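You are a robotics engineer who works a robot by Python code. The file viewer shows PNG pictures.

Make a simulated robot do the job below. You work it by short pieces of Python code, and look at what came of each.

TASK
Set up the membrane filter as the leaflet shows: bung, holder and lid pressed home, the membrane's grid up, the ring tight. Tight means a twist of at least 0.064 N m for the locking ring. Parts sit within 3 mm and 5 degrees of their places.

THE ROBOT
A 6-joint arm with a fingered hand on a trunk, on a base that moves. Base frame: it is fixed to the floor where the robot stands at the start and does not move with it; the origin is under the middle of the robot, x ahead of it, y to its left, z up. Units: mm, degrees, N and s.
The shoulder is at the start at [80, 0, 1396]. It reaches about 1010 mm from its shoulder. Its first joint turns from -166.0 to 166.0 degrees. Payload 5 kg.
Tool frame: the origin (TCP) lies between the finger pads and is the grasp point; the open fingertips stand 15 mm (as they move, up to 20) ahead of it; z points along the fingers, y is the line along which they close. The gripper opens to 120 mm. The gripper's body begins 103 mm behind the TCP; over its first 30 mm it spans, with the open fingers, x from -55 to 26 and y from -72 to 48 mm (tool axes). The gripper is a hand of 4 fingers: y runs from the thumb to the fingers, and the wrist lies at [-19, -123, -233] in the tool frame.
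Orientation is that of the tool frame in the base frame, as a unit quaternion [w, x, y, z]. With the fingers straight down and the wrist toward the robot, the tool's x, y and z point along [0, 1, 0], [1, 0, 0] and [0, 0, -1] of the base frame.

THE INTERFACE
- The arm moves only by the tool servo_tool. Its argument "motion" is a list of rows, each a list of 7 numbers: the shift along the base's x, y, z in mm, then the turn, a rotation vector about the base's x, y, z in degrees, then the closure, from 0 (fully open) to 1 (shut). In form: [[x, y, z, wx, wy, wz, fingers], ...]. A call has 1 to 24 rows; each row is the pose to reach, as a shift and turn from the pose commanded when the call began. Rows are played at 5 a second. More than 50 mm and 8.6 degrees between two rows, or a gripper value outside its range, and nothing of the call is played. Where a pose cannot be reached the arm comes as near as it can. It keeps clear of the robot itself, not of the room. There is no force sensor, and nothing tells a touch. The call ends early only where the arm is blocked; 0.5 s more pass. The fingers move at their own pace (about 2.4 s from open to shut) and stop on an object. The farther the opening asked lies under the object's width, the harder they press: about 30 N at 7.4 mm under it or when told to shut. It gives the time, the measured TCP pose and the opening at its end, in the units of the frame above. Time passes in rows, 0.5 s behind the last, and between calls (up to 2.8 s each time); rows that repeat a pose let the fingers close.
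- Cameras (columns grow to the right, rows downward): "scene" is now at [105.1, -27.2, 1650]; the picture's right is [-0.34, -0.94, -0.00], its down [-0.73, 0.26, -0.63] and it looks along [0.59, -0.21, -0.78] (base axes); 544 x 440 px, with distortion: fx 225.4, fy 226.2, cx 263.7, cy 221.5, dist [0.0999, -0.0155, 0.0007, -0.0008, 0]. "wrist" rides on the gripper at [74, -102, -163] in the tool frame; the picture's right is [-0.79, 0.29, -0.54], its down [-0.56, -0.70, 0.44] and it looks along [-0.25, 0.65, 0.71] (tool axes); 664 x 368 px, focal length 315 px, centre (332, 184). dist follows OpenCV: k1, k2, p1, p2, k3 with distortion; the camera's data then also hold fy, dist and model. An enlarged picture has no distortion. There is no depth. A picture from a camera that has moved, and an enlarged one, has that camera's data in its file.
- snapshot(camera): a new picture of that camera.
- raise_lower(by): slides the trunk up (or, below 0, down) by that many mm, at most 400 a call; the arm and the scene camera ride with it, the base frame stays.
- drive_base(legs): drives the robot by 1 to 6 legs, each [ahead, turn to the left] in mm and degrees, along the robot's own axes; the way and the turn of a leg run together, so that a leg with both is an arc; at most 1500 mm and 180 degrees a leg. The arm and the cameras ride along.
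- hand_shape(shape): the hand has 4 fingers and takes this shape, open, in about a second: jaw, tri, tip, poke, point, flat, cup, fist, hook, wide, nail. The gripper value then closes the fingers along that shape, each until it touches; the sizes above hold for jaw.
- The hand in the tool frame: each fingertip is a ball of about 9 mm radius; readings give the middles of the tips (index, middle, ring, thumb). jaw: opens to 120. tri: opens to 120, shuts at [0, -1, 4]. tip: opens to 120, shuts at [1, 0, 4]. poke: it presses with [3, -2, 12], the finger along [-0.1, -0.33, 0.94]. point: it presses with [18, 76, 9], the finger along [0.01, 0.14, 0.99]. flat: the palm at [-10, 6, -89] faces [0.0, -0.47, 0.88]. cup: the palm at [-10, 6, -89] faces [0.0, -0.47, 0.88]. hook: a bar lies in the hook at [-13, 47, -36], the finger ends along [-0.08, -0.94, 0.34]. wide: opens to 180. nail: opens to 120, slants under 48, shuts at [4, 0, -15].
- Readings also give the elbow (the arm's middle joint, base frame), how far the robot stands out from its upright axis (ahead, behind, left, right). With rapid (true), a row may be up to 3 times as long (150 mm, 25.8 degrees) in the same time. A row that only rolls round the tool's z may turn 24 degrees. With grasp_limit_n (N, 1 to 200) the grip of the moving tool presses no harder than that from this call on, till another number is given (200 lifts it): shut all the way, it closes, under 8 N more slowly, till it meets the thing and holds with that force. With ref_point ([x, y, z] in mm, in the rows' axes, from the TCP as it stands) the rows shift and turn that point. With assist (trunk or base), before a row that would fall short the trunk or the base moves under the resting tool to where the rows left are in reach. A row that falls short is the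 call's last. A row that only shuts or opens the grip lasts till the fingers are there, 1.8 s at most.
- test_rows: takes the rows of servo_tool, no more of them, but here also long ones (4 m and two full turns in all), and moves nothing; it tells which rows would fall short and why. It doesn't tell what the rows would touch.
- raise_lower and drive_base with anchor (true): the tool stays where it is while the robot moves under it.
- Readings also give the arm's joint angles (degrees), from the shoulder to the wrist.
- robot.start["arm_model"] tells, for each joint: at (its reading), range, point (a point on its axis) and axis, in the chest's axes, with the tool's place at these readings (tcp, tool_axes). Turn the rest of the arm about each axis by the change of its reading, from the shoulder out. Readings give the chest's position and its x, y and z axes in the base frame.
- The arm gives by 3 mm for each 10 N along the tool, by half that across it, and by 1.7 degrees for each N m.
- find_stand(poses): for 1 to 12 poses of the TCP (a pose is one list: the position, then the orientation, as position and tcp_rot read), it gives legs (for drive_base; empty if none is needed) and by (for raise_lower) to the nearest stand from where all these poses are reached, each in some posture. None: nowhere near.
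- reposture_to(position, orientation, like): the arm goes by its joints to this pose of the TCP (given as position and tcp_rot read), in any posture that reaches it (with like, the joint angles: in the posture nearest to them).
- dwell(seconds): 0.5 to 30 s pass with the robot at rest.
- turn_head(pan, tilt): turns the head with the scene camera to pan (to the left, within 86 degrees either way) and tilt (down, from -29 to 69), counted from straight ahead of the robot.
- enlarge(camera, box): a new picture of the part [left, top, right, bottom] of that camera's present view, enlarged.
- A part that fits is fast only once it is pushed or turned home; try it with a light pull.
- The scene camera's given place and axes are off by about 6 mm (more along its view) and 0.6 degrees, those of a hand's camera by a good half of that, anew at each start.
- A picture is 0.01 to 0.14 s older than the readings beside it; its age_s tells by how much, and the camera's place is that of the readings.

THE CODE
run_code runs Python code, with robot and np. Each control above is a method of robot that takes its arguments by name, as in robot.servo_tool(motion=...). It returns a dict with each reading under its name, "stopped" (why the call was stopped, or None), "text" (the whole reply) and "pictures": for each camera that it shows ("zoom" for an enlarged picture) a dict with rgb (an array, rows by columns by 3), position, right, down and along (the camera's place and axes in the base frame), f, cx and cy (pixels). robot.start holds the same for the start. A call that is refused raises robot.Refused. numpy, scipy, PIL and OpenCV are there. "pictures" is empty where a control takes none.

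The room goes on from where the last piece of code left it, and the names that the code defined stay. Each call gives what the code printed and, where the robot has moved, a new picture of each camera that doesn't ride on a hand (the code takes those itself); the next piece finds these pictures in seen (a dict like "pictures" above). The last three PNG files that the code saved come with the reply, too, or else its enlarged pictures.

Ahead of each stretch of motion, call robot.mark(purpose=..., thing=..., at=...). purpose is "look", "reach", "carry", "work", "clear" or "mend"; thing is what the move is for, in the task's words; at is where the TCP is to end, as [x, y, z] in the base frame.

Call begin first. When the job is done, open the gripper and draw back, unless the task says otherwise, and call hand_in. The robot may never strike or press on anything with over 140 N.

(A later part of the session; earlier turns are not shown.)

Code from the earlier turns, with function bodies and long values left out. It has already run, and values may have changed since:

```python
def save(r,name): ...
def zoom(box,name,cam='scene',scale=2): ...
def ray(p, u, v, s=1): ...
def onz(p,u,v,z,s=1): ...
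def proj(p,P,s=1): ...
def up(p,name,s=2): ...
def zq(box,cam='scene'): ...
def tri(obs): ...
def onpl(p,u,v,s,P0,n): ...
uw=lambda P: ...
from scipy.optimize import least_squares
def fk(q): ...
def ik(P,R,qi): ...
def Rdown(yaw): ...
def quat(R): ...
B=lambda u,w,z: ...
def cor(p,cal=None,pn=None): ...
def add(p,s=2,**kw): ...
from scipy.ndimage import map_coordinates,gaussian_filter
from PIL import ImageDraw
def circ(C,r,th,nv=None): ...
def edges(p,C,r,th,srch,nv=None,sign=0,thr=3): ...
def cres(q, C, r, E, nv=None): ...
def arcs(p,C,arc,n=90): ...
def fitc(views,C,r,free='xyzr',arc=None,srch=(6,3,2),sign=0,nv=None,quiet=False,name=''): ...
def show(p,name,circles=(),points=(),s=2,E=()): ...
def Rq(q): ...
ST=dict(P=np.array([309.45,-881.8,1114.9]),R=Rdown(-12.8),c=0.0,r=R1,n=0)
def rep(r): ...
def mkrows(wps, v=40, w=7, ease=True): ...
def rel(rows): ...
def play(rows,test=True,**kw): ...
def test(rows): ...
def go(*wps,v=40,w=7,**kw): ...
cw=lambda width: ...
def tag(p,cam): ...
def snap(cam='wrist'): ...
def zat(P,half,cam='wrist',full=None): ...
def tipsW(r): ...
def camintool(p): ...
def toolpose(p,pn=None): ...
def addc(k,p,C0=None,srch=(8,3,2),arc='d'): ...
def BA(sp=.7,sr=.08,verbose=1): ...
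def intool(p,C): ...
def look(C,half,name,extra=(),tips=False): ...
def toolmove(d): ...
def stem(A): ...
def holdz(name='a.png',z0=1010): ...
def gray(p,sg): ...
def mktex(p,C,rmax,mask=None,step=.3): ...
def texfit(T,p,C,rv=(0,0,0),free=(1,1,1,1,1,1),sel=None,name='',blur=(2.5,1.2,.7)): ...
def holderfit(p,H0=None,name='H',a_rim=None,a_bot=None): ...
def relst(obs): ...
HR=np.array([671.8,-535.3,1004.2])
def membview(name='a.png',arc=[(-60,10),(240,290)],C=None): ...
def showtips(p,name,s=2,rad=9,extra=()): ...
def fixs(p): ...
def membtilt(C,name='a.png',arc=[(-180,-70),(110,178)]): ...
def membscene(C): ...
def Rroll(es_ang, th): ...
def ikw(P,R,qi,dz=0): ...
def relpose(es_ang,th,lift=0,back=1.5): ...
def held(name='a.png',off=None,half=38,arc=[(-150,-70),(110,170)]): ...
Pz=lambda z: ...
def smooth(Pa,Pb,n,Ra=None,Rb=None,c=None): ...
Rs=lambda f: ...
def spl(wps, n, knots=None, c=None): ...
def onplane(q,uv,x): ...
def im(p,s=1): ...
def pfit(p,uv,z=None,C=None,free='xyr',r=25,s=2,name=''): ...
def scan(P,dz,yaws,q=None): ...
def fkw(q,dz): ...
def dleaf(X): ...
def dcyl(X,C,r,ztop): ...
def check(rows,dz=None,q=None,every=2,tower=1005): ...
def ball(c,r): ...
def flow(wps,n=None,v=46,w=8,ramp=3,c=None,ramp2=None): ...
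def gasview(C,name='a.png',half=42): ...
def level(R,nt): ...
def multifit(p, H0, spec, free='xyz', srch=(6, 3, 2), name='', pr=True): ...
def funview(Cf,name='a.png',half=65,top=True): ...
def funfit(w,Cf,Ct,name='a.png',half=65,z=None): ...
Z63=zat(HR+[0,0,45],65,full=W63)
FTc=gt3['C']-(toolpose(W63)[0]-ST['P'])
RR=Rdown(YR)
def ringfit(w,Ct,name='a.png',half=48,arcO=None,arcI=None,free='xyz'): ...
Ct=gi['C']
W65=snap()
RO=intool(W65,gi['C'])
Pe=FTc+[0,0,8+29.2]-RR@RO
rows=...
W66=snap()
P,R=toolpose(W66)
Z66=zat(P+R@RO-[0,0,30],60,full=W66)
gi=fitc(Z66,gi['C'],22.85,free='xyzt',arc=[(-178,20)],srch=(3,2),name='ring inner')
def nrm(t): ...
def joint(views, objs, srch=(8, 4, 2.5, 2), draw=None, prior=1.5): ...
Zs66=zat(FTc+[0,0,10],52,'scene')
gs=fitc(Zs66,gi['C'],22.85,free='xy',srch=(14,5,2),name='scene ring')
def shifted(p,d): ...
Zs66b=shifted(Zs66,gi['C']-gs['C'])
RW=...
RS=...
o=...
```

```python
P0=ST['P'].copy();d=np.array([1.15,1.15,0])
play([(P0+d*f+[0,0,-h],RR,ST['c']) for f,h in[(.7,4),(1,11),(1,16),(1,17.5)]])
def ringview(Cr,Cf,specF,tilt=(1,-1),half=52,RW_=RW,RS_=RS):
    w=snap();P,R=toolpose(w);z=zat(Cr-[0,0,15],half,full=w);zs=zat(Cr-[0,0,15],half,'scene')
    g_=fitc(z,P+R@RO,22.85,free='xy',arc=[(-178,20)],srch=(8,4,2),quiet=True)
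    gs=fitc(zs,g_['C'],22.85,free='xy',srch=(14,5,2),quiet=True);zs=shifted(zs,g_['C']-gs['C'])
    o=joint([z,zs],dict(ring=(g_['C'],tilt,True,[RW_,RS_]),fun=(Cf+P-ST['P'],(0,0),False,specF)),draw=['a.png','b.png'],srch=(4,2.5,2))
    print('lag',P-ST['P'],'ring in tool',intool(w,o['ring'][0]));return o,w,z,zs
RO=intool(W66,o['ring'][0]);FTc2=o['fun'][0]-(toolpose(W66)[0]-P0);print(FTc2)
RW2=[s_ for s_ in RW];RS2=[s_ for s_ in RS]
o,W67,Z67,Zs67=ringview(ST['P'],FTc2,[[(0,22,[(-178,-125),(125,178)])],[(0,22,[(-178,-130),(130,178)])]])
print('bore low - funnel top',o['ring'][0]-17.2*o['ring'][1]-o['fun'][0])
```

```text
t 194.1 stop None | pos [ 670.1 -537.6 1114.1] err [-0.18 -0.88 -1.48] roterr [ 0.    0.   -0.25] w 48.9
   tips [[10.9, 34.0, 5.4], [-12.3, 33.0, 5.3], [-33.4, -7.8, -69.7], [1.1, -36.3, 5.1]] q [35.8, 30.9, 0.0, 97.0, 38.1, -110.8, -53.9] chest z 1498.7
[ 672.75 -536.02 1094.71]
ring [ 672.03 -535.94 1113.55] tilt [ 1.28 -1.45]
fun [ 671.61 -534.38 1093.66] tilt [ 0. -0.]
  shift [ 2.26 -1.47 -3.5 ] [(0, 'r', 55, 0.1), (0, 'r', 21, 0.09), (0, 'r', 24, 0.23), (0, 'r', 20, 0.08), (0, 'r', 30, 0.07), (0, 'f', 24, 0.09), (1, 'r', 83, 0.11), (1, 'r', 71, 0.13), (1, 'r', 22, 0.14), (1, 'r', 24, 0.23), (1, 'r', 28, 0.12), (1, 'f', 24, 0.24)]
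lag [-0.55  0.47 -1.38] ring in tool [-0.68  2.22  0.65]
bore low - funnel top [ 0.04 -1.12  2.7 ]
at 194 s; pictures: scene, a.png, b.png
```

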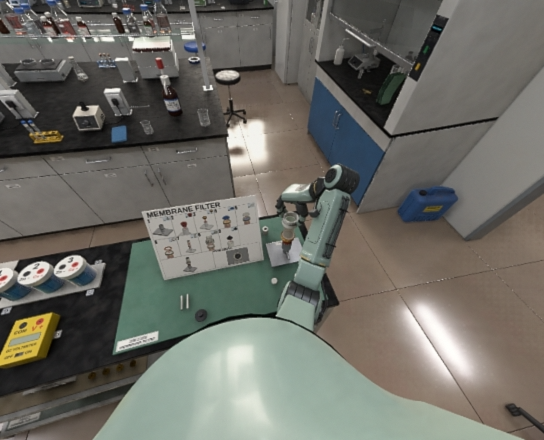

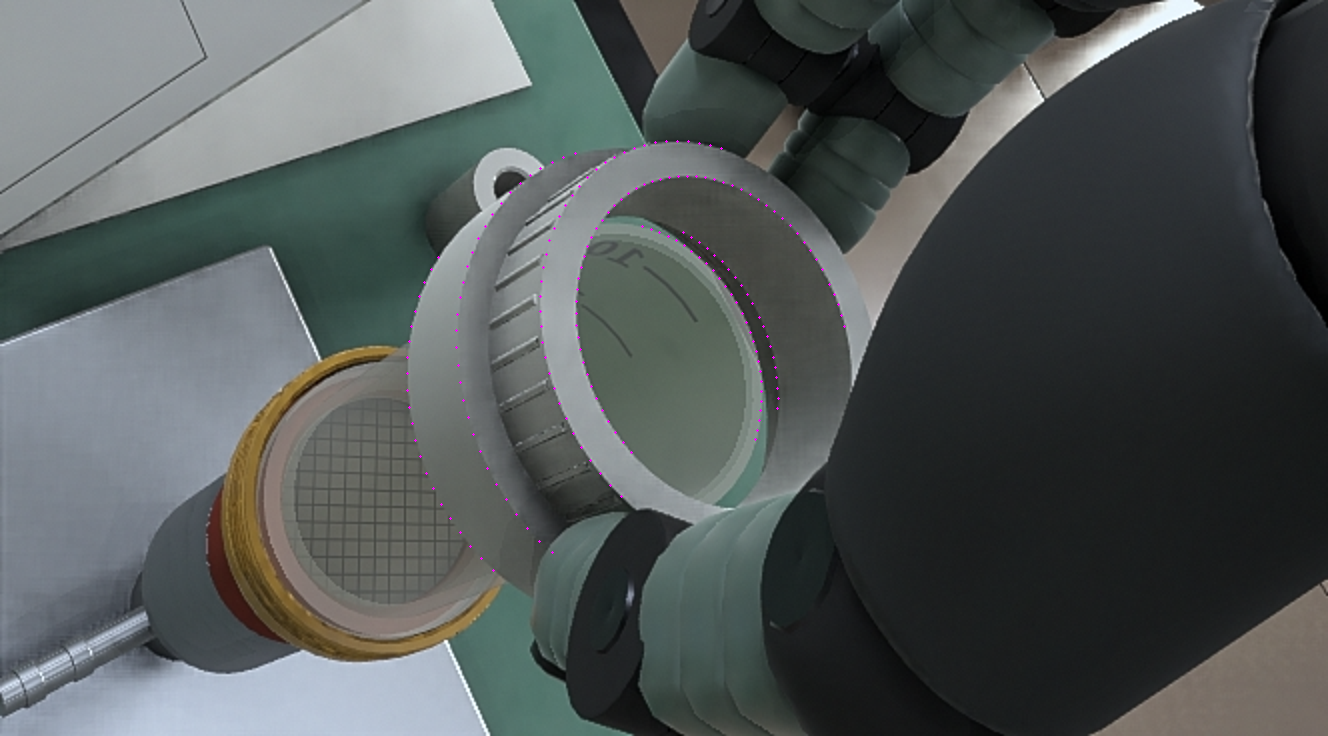

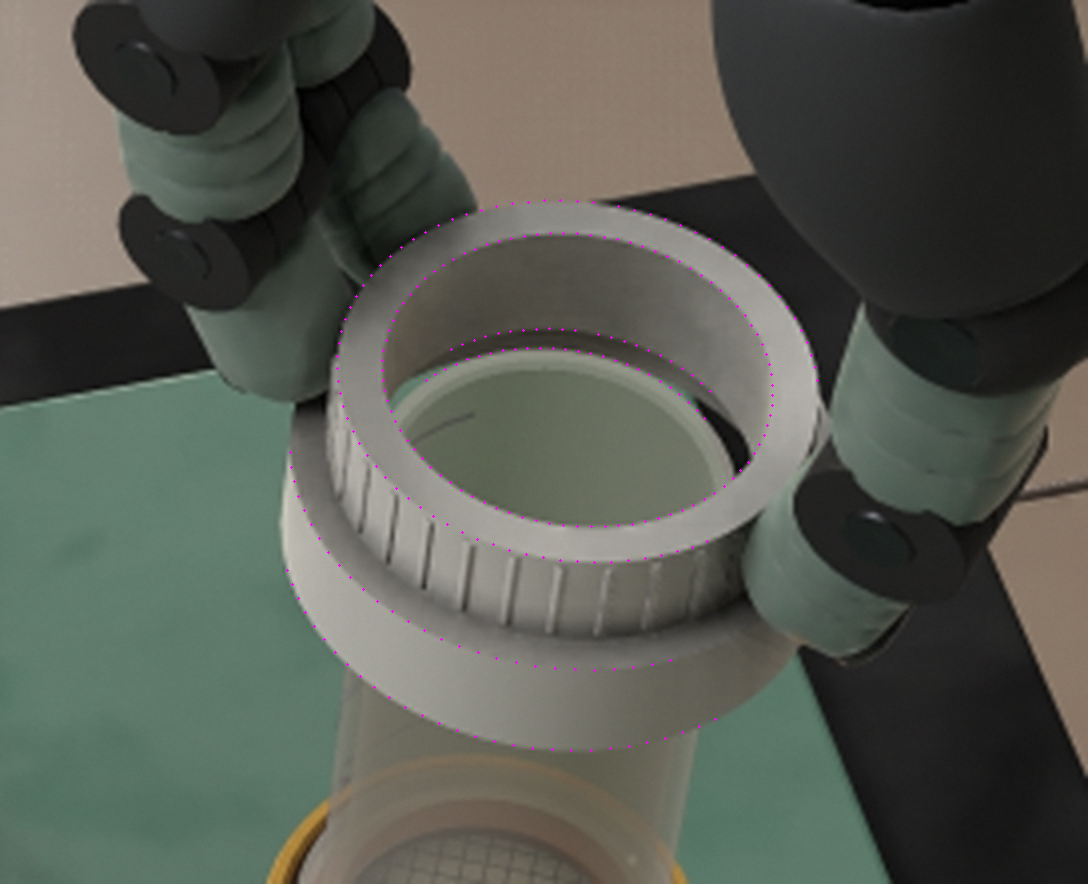

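```python
P0=ST['P'].copy();d=np.array([0,1.25,0])
play([(P0+d*f+[0,0,-h],RR,ST['c']) for f,h in[(1,.7),(1,2.5),(1,5),(1,8.5)]])
RW3=[RW[0]]+RW[2:];RS3=RS[:2]+RS[3:]
FTc3=o['fun'][0]-(toolpose(W67)[0]-P0)
o,W68,Z68,Zs68=ringview(ST['P'],FTc3,[[(0,22,[(-178,-115),(125,178)])],[(0,22,[(-178,-120),(120,178)])]],RW_=RW3,RS_=RS3)
print('bore low - funnel top',o['ring'][0]-17.2*o['ring'][1]-o['fun'][0])
```

```text
t 195.4 stop None | pos [ 669.7 -535.5 1107. ] err [-0.58 -0.03 -0.08] roterr [ 0.06  0.1  -0.25] w 50.4
   tips [[10.9, 34.0, 5.4], [-11.9, 34.1, 4.2], [-33.1, -7.7, -73.1], [-0.3, -35.7, 3.5]] q [35.6, 30.1, 0.0, 96.8, 37.8, -110.0, -54.5] chest z 1498.7
ring [ 671.56 -534.14 1106.55] tilt [ 1.21 -0.69]
fun [ 670.98 -534.47 1093.97] tilt [ 0. -0.]
  shift [ 2.88 -1.8  -4.51] [(0, 'r', 55, 0.08), (0, 'r', 27, 0.21), (0, 'r', 21, 0.15), (0, 'r', 34, 0.08), (0, 'f', 30, 0.05), (1, 'r', 86, 0.12), (1, 'r', 68, 0.11), (1, 'r', 24, 0.21), (1, 'r', 27, 0.16), (1, 'f', 30, 0.09)]
lag [-1.41  0.99 -0.45] ring in tool [-0.81  2.58  0.07]
bore low - funnel top [ 0.21  0.55 -4.61]
at 195 s; pictures: scene, a.png, b.png
```

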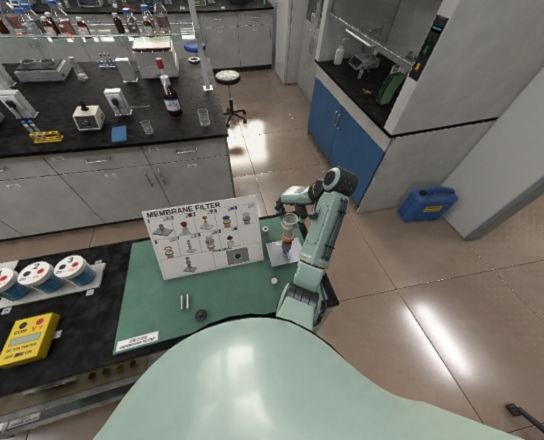

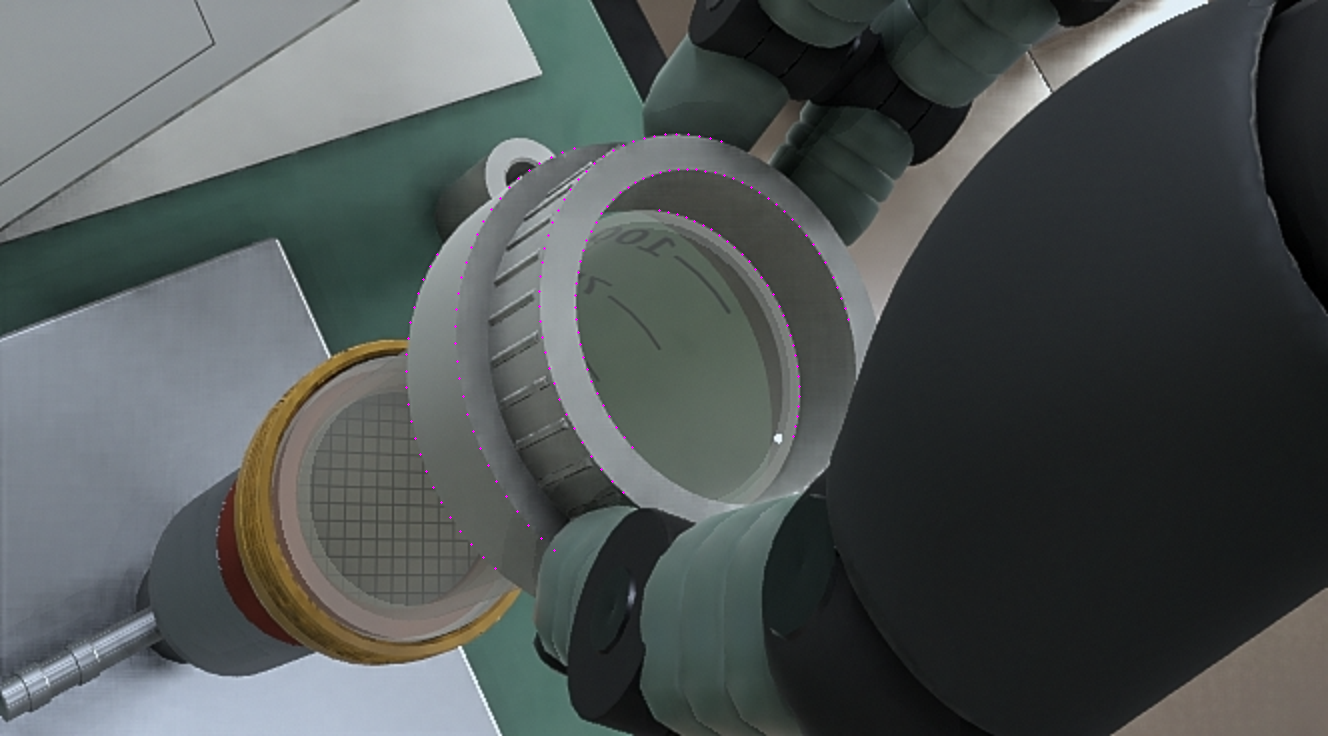

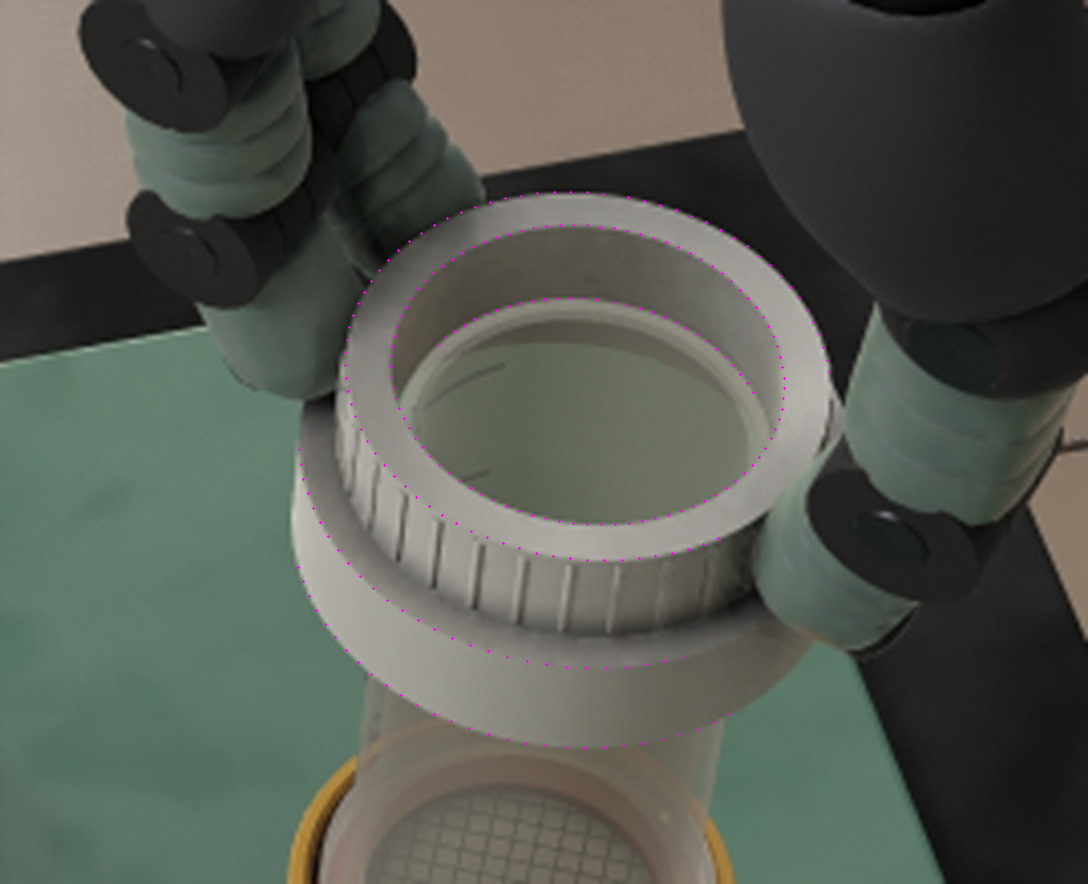

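```python
play(smooth(ST['P'],ST['P']+[0,0,-66],10))
W69=snap();P,R=toolpose(W69);print(P,P-ST['P'])
Z69=zat(P+R@RO-[0,0,15],55,full=W69);show(Z69,'a.png')
Zs69=zat(HR+[0,0,55],80,'scene');show(Zs69,'b.png',[(FTc3+[0,0,-1],22)])
```

```text
t 197.9 stop None | pos [ 669.7 -535.6 1040.8] err [-0.58 -0.13 -0.28] roterr [ 0.    0.   -0.25] w 50.4
   tips [[10.9, 34.0, 5.4], [-11.9, 34.1, 4.2], [-33.3, -6.2, -75.8], [-0.3, -35.7, 3.5]] q [35.6, 26.0, 0.0, 91.7, 36.2, -102.6, -60.3] chest z 1498.7
[ 669.64 -534.49 1040.77] [-0.64  0.98 -0.31]
at 198 s; pictures: scene, a.png, b.png
```

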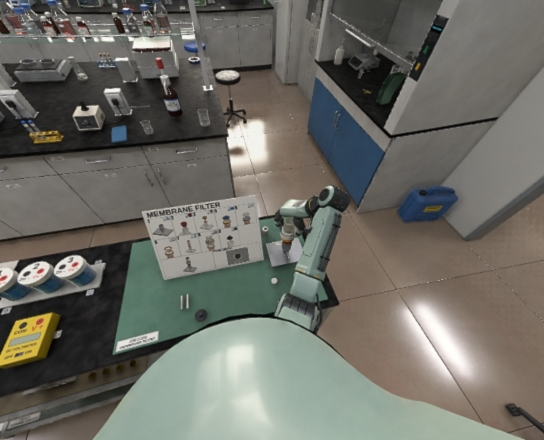

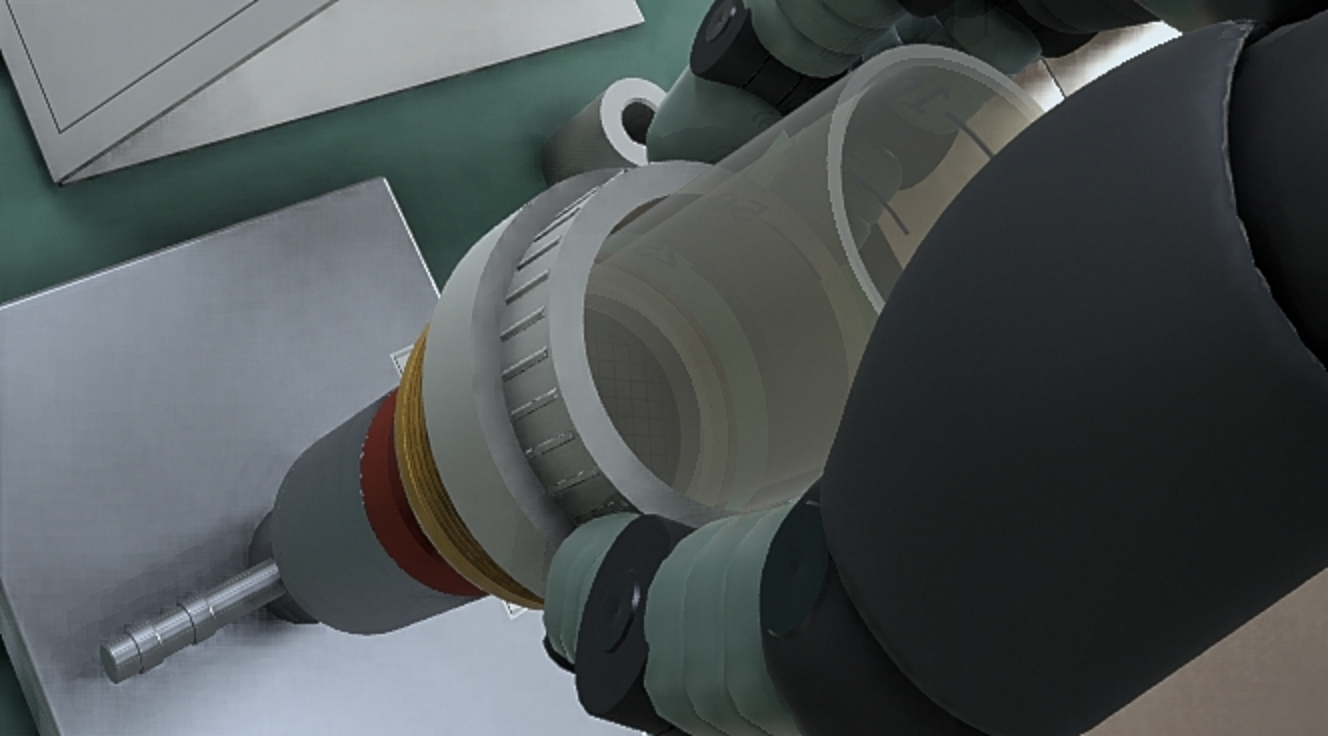

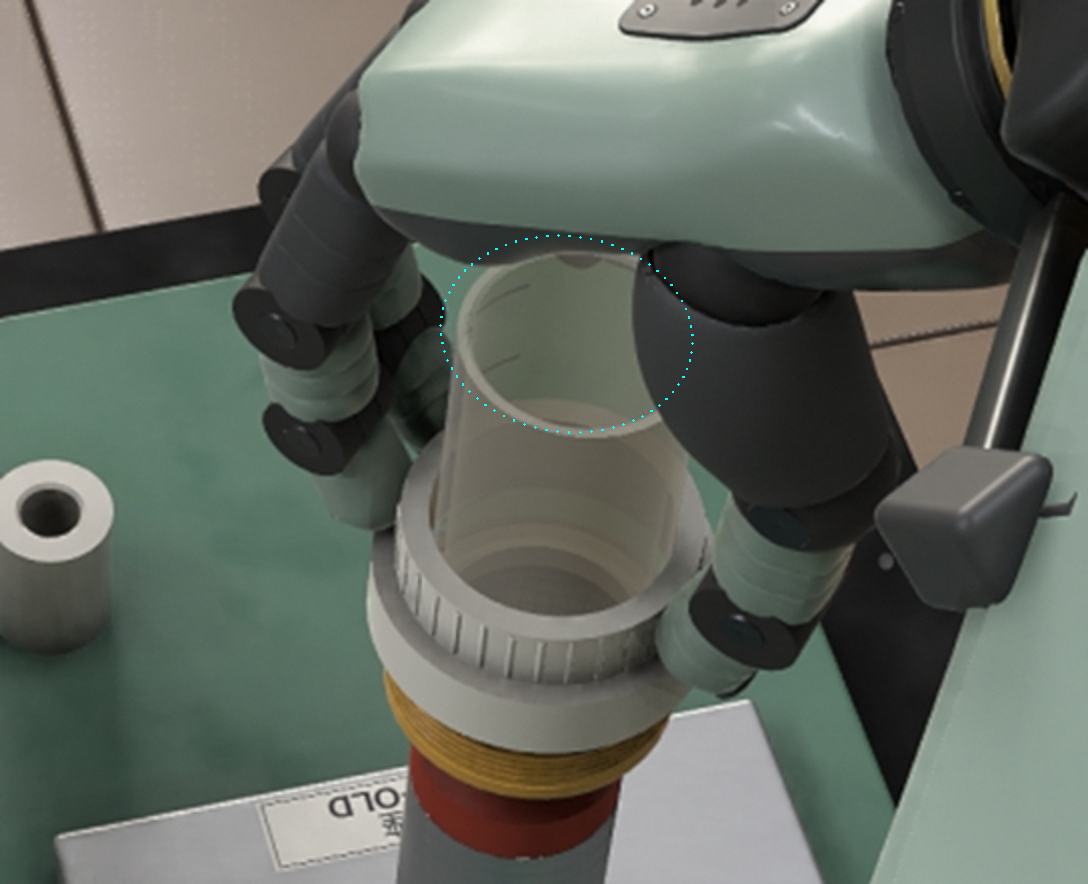

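```python
def tpl(p,uv,x,P,R,ax=0):
    q=cor(p);d=(uv[0]/2-q['cx'])/q['f']*q['right']+(uv[1]/2-q['cy'])/q['f']*q['down']+q['along'];o=R.T@(q['position']-P);d=R.T@d
    return o+d*(x-o[ax])/d[ax]
for x in (26,18,10,0): print(x,'scene',tpl(Zs69,(480-14,265-10),x,P,R),'wrist',tpl(W69,(870,365),x,P,R))
for x in (20,10,0): print(x,'thenar scene',tpl(Zs69,(632-14,300-10),x,P,R),tpl(Zs69,(660-14,410-10),x,P,R),'wrist',tpl(W69,(780,440),x,P,R))
Zs=zat(HR+[0,0,18],50,'scene')
g_=fitc(Z69,P+R@RO,22.85,free='xy',arc=[(-70,30)],srch=(8,4,2),quiet=True)
gs=fitc(Zs,P+R@RO+[0,-2,0],28.15,free='xy',arc=[(-100,40)],srch=(14,5,2),quiet=True);Zs=shifted(Zs,P+R@RO-gs['C'])
RW4=[(0,22.85,[(-90,30)]),(-14.1,32.7,[(-95,25)]),(-29.2,32.7,[(-60,25)]),(0,28.15,[(-115,25)])]
RS4=[(0,22.85,[(-90,60)]),(0,28.15,[(-110,40)]),(-14.1,32.7,[(-80,30)]),(-29.2,32.7,[(-70,45)])]
o=joint([Z69,Zs],dict(ring=(P+R@RO,(1.2,-.7),True,[RW4,RS4]),hol=(np.array([671.9,-534.3,1003.7]),(0,0),False,[[(-14,28,[(-55,35)]),(-47.1,21,[(-45,45)])],[(-14,28,[(-60,60)]),(-47.1,21,[(-50,50)])]])),draw=['a.png','b.png'],srch=(6,3,2))
print('ring bottom - holder rim',o['ring'][0]-29.2*o['ring'][1]-o['hol'][0])
```

```text
26 scene [ 26.     7.09 -95.99] wrist [  26.    -23.42 -107.46]
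18 scene [ 18.    12.11 -84.64] wrist [ 18.   -11.64 -98.97]
10 scene [ 10.    17.13 -73.29] wrist [ 10.     0.13 -90.47]
0 scene [  0.   23.4 -59.1] wrist [  0.    14.84 -79.86]
20 thenar scene [  20.    -18.92 -101.66] [ 20.   -27.23 -79.17] wrist [ 20.   -21.7  -78.68]
10 thenar scene [ 10.   -13.33 -87.8 ] [ 10.   -21.82 -64.8 ] wrist [ 10.    -8.22 -64.2 ]
0 thenar scene [  0.    -7.73 -73.93] [  0.   -16.4  -50.42] wrist [  0.     5.27 -49.71]
ring [ 672.07 -534.18 1041.14] tilt [ 1.25 -0.74]
hol [ 672.32 -534.31 1002.41] tilt [-0.6 -0. ]
  shift [ 2.79 -1.58 -5.55] [(0, 'r', 31, 0.07), (0, 'r', 23, 0.18), (0, 'r', 21, 0.1), (0, 'r', 32, 0.14), (0, 'h', 23, 0.23), (0, 'h', 23, 0.12), (1, 'r', 37, 0.16), (1, 'r', 31, 0.19), (1, 'r', 21, 0.22), (1, 'r', 29, 0.17), (1, 'h', 30, 0.24), (1, 'h', 11, 0.09)]
ring bottom - holder rim [-0.88  0.51  9.54]
at 198 s; pictures: a.png, b.png
```

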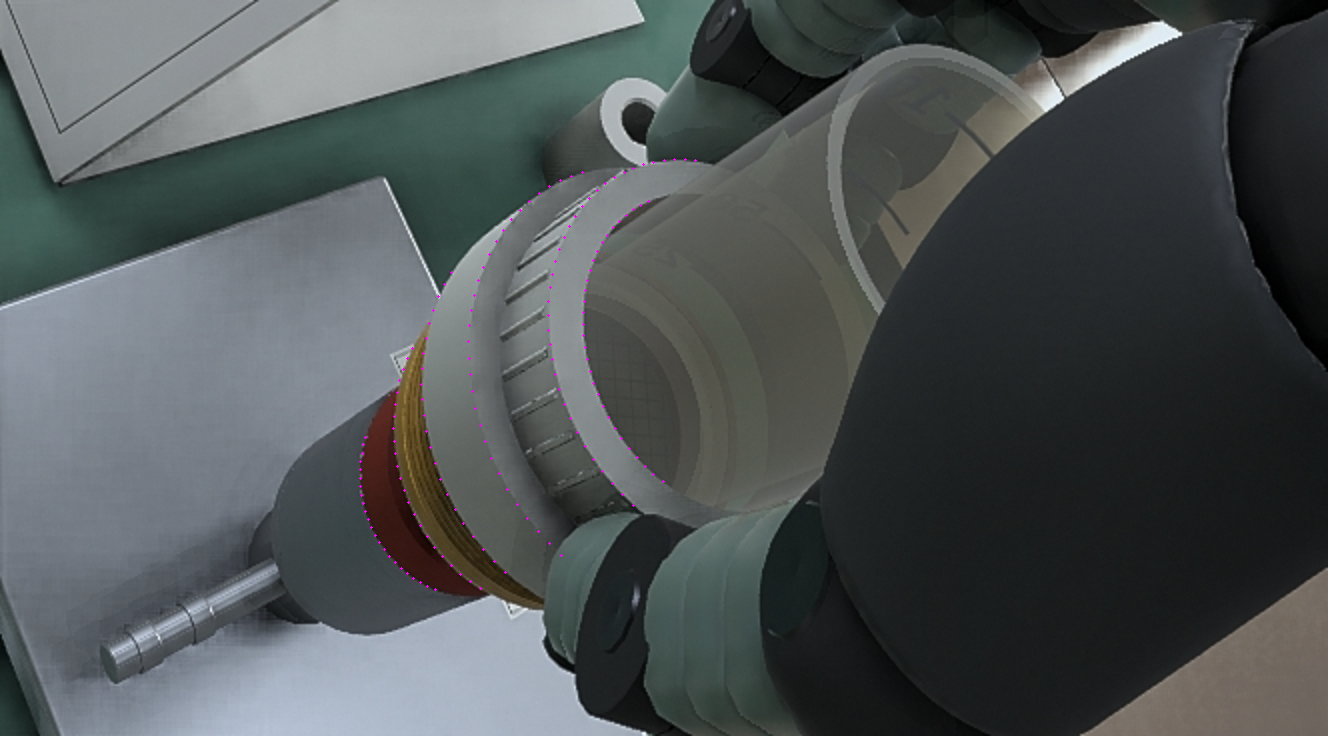

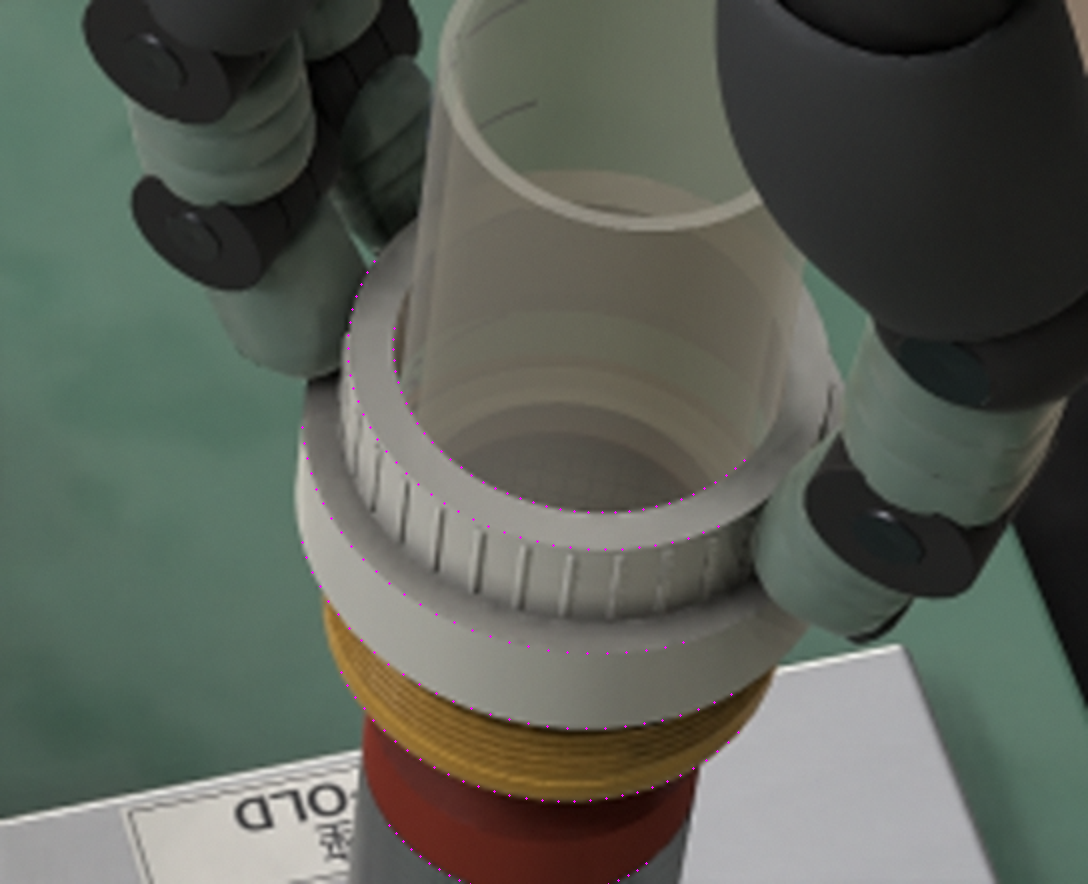

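```python
P0=ST['P'].copy();d=np.array([.5,-.3,0])
play([(P0+d*f+[0,0,-h],RR,ST['c']) for f,h in[(.7,3),(1,7),(1,11),(1,14),(1,16)]])
def ringstate(tilt=(.6,-.4),hol=True,sc=True):
    w=snap();P,R=toolpose(w);Cr=P+R@RO;z=zat(Cr-[0,0,20],55,full=w);views=[z];sr=[RW4];sh=[[(-35,21,[(-35,30)]),(-47.1,21,[(-50,45)])][1:]+[(-87.4,21,[(-50,50)])]]
    o=joint(views,dict(ring=(Cr,tilt,True,sr),hol=(np.array([672.,-534.5,1003.2]),(0,0),False,sh)),draw=['a.png'],srch=(6,3,2))
    print('ring top - rim',o['ring'][0]-o['hol'][0],'lag',P-ST['P'],'in tool',intool(w,o['ring'][0]))
    zs=zat(HR+[0,0,40],70,'scene');show(zs,'b.png');return o,w,z,zs
o,W70,Z70,Zs70=ringstate()
```

```text
t 199.3 stop None | pos [ 671.3 -535.8 1028.8] err [ 0.52 -0.03  3.72] roterr [-0.05 -0.51 -0.09] w 48.8
   tips [[10.9, 34.0, 5.4], [-11.9, 34.1, 4.2], [-32.9, -5.4, -77.4], [-0.3, -35.7, 3.5]] q [35.6, 25.4, 0.0, 90.4, 36.2, -100.8, -61.6] chest z 1497.5
ring [ 672.83 -534.2  1028.93] tilt [0.45 0.27]
hol [ 672.61 -534.83 1001.03] tilt [-0. -0.]
  shift [] [(0, 'r', 31, 0.09), (0, 'r', 25, 0.09), (0, 'r', 20, 0.11), (0, 'r', 30, 0.12), (0, 'h', 24, 0.17)]
ring top - rim [ 0.22  0.63 27.89] lag [-0.58  1.01  3.85] in tool [-0.6   2.63  0.02]
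at 199 s; pictures: scene, a.png, b.png
```

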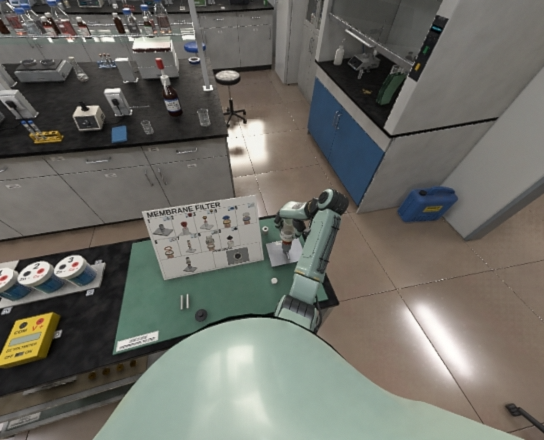

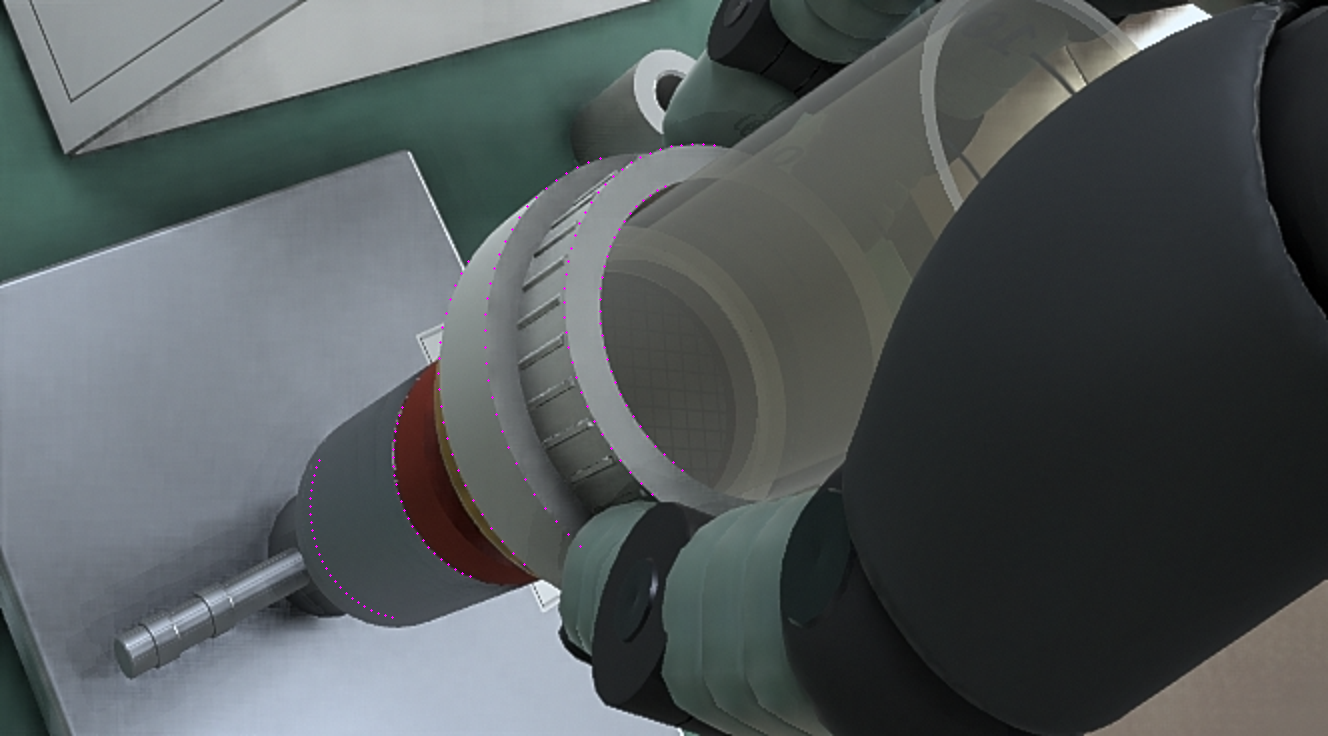

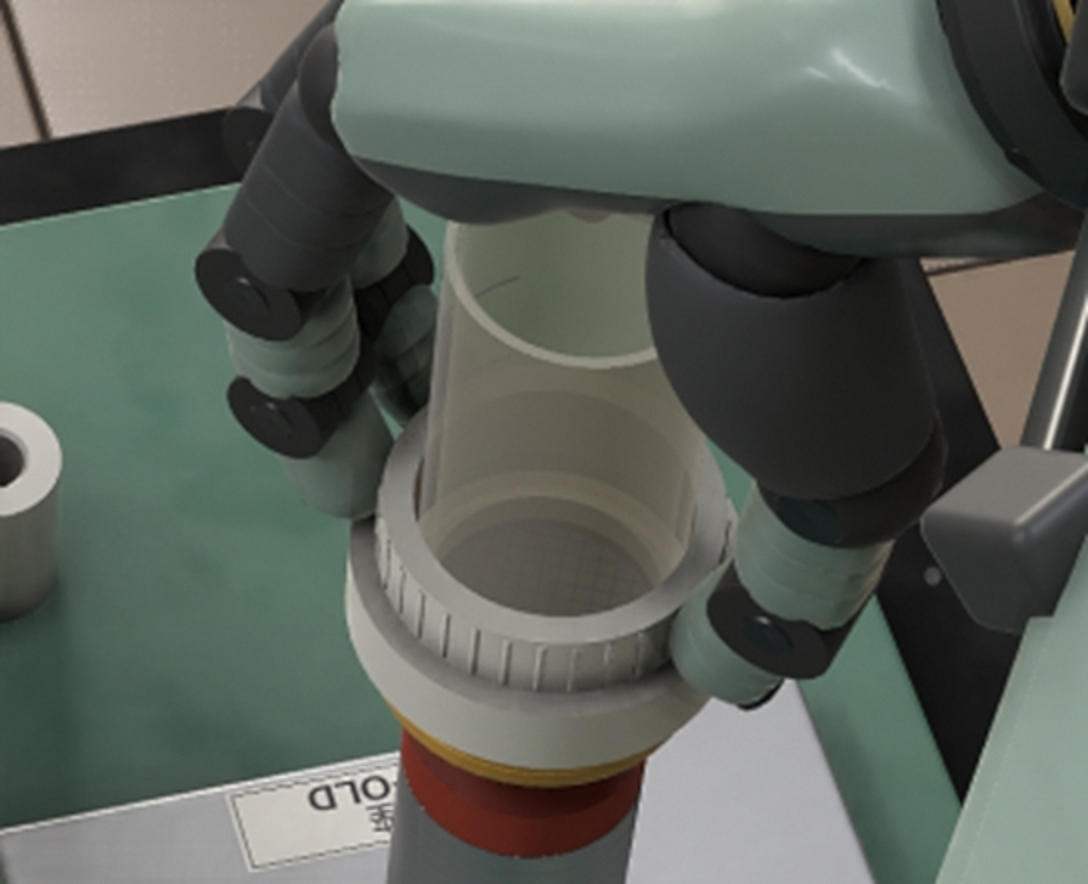

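```python
PIV=np.array([-.4,.8,0]);AXc=ST['P']+RR@PIV;print(AXc)
YAW=25.
def turn(y1,z1,n,c=None,ax1=None,ramp=2):
    global YAW,AXc
    i=np.arange(n)+.5;st=np.minimum(1,np.minimum(i/ramp,(n-i)/ramp));s=np.cumsum(st)/st.sum();a0=np.r_[AXc[:2],ST['P'][2]];a1=np.r_[(AXc if ax1 is None else ax1)[:2],z1];out=[]
    for f in s:
        R_=Rdown(YAW+f*(y1-YAW));out.append((a0+f*(a1-a0)-R_@PIV,R_,ST['c'] if c is None else c))
    YAW=y1;AXc=a1;return out
robot.mark(purpose='work',thing='locking ring',at=[float(AXc[0]),float(AXc[1]),1024.])
P0=ST['P'].copy();rows=[(P0+[0,0,1.5],RR,ST['c'])];z0=P0[2]+1.5;ST['P']=P0+[0,0,1.5];rows+=turn(-30,z0-.5,9);ST['P']=P0
play(rows)
o,W71,Z71,Zs71=ringstate()
```

```text
[ 671.68 -535.8  1025.08]
t 201.8 stop None | pos [ 671.5 -535.7 1028.6] err [ 0.32 -0.65  2.52] roterr [-0.08 -0.31  0.16] w 49.5
   tips [[10.9, 34.0, 5.4], [-11.4, 33.5, 5.2], [-32.9, -6.2, -74.2], [0.6, -35.8, 4.0]] q [27.0, 13.9, 0.0, 108.2, 6.0, -85.2, -8.4] chest z 1497.4
ring [ 671.97 -534.47 1028.78] tilt [ 0.33 -0.17]
hol [ 671.46 -534.22 1002.39] tilt [-0.  0.]
  shift [] [(0, 'r', 31, 0.06), (0, 'r', 29, 0.18), (0, 'r', 19, 0.09), (0, 'r', 26, 0.15), (0, 'h', 24, 0.27)]
ring top - rim [ 0.52 -0.25 26.39] lag [-0.93  2.28  2.91] in tool [-0.61  2.34  0.22]
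at 202 s; pictures: scene, a.png, b.png
```

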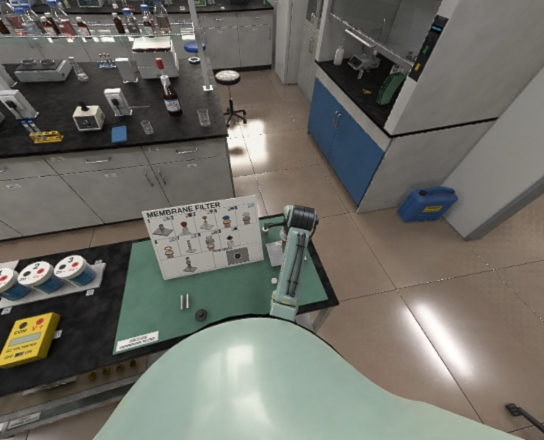

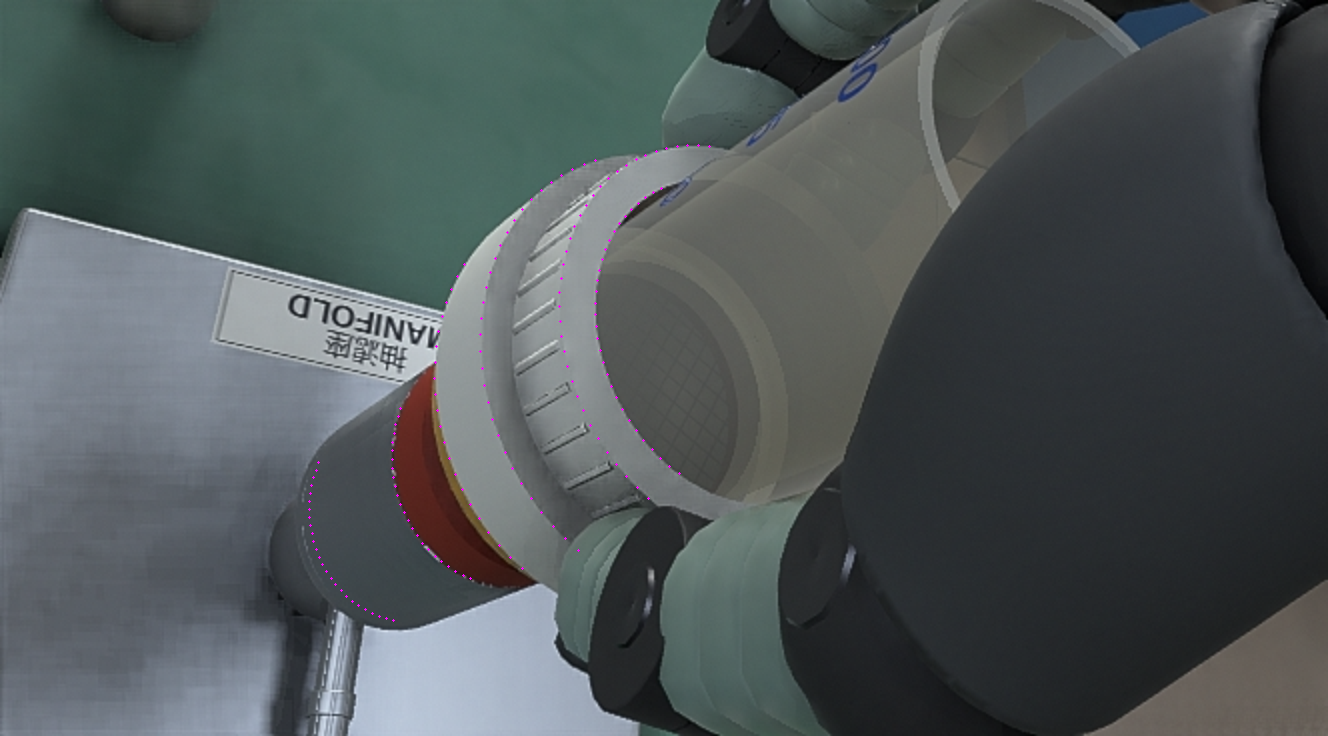

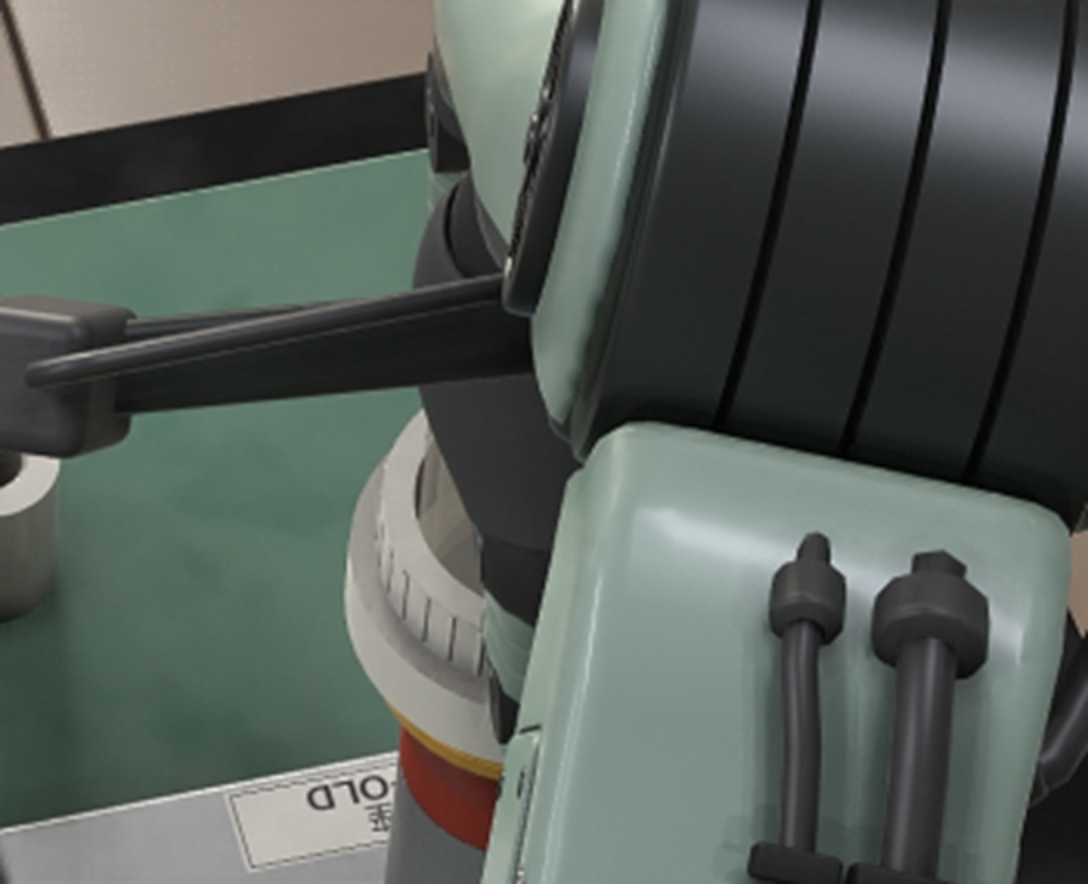

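```python
def scenering(name='b.png',arcR=[(-85,-35)],arcM=[(-70,-20)],zs=None):
    zs=zs or zat(HR+[0,0,-5],50,'scene')
    gm_=fitc(zs,np.array([672.,-537.,956.8]),21,free='xy',arc=arcM,srch=(14,5,2),quiet=True)
    return zs,gm_
def grid_angle(z,Cc):
    # direction of the membrane's grid in the base frame, mod 90
    q=cor(z);g=np.arange(-9,9.01,.15);X,Y=np.meshgrid(g,g);d=np.array(q['position'])-Cc;d[2]=0;d/=np.linalg.norm(d)
    Pn=Cc-7*d+np.c_[X.ravel(),Y.ravel(),0*X.ravel()];uv=proj(q,Pn);I=map_coordinates(z['rgb'].astype(float).mean(2),[uv[:,1],uv[:,0]],order=1).reshape(X.shape)
    I=I-gaussian_filter(I,8);I*=np.exp(-(X**2+Y**2)/50);best=[]
    for a in np.arange(0,90,.5):
        best.append(max(sum(abs((I*np.exp(2j*np.pi*(X*np.cos(t)+Y*np.sin(t))/pp)).sum()) for t in np.radians([a,a+90])) for pp in (3.0,3.1,3.2,3.3)))
    return np.arange(0,90,.5)[np.argmax(best)],max(best)/np.median(best)
for z_ in (Z63,Z69,Z70,Z71): print(grid_angle(z_,np.array([671.8,-535,998.])))
play(turn(-112,ST['P'][2]-.6,13))
o,W72,Z72,Zs72=ringstate();print(grid_angle(Z72,np.array([671.8,-535,998.])))
```

```text
(np.float64(50.5), np.float64(48.276668928781156))
(np.float64(78.5), np.float64(3.3728195885201537))
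(np.float64(52.5), np.float64(1.9449803967687291))
(np.float64(51.0), np.float64(6.010461856706989))
t 204.9 stop None | pos [ 671.6 -536.5 1028.7] err [-0.75 -1.3   3.22] roterr [-0.72 -0.09  0.1 ] w 51.1
   tips [[10.9, 34.0, 5.4], [-12.4, 34.1, 3.4], [-33.2, -8.2, -69.4], [-1.1, -36.3, 2.7]] q [10.1, 24.9, 0.0, 91.0, -40.3, -109.5, 73.0] chest z 1497.3
ring [ 669.69 -536.   1028.39] tilt [ 0.09 -0.27]
hol [ 680.86 -528.72 1031.67] tilt [-0. -0.]
  shift [] [(0, 'r', 31, 0.15), (0, 'r', 29, 0.16), (0, 'r', 21, 0.13), (0, 'r', 30, 0.12), (0, 'h', 17, 0.54), (0, 'h', 22, 0.4)]
ring top - rim [-11.18  -7.29  -3.28] lag [-0.82  1.06  2.88] in tool [-1.01  2.42 -0.02]
(np.float64(34.5), np.float64(1.581560890656195))
at 205 s; pictures: scene, a.png, b.png
```

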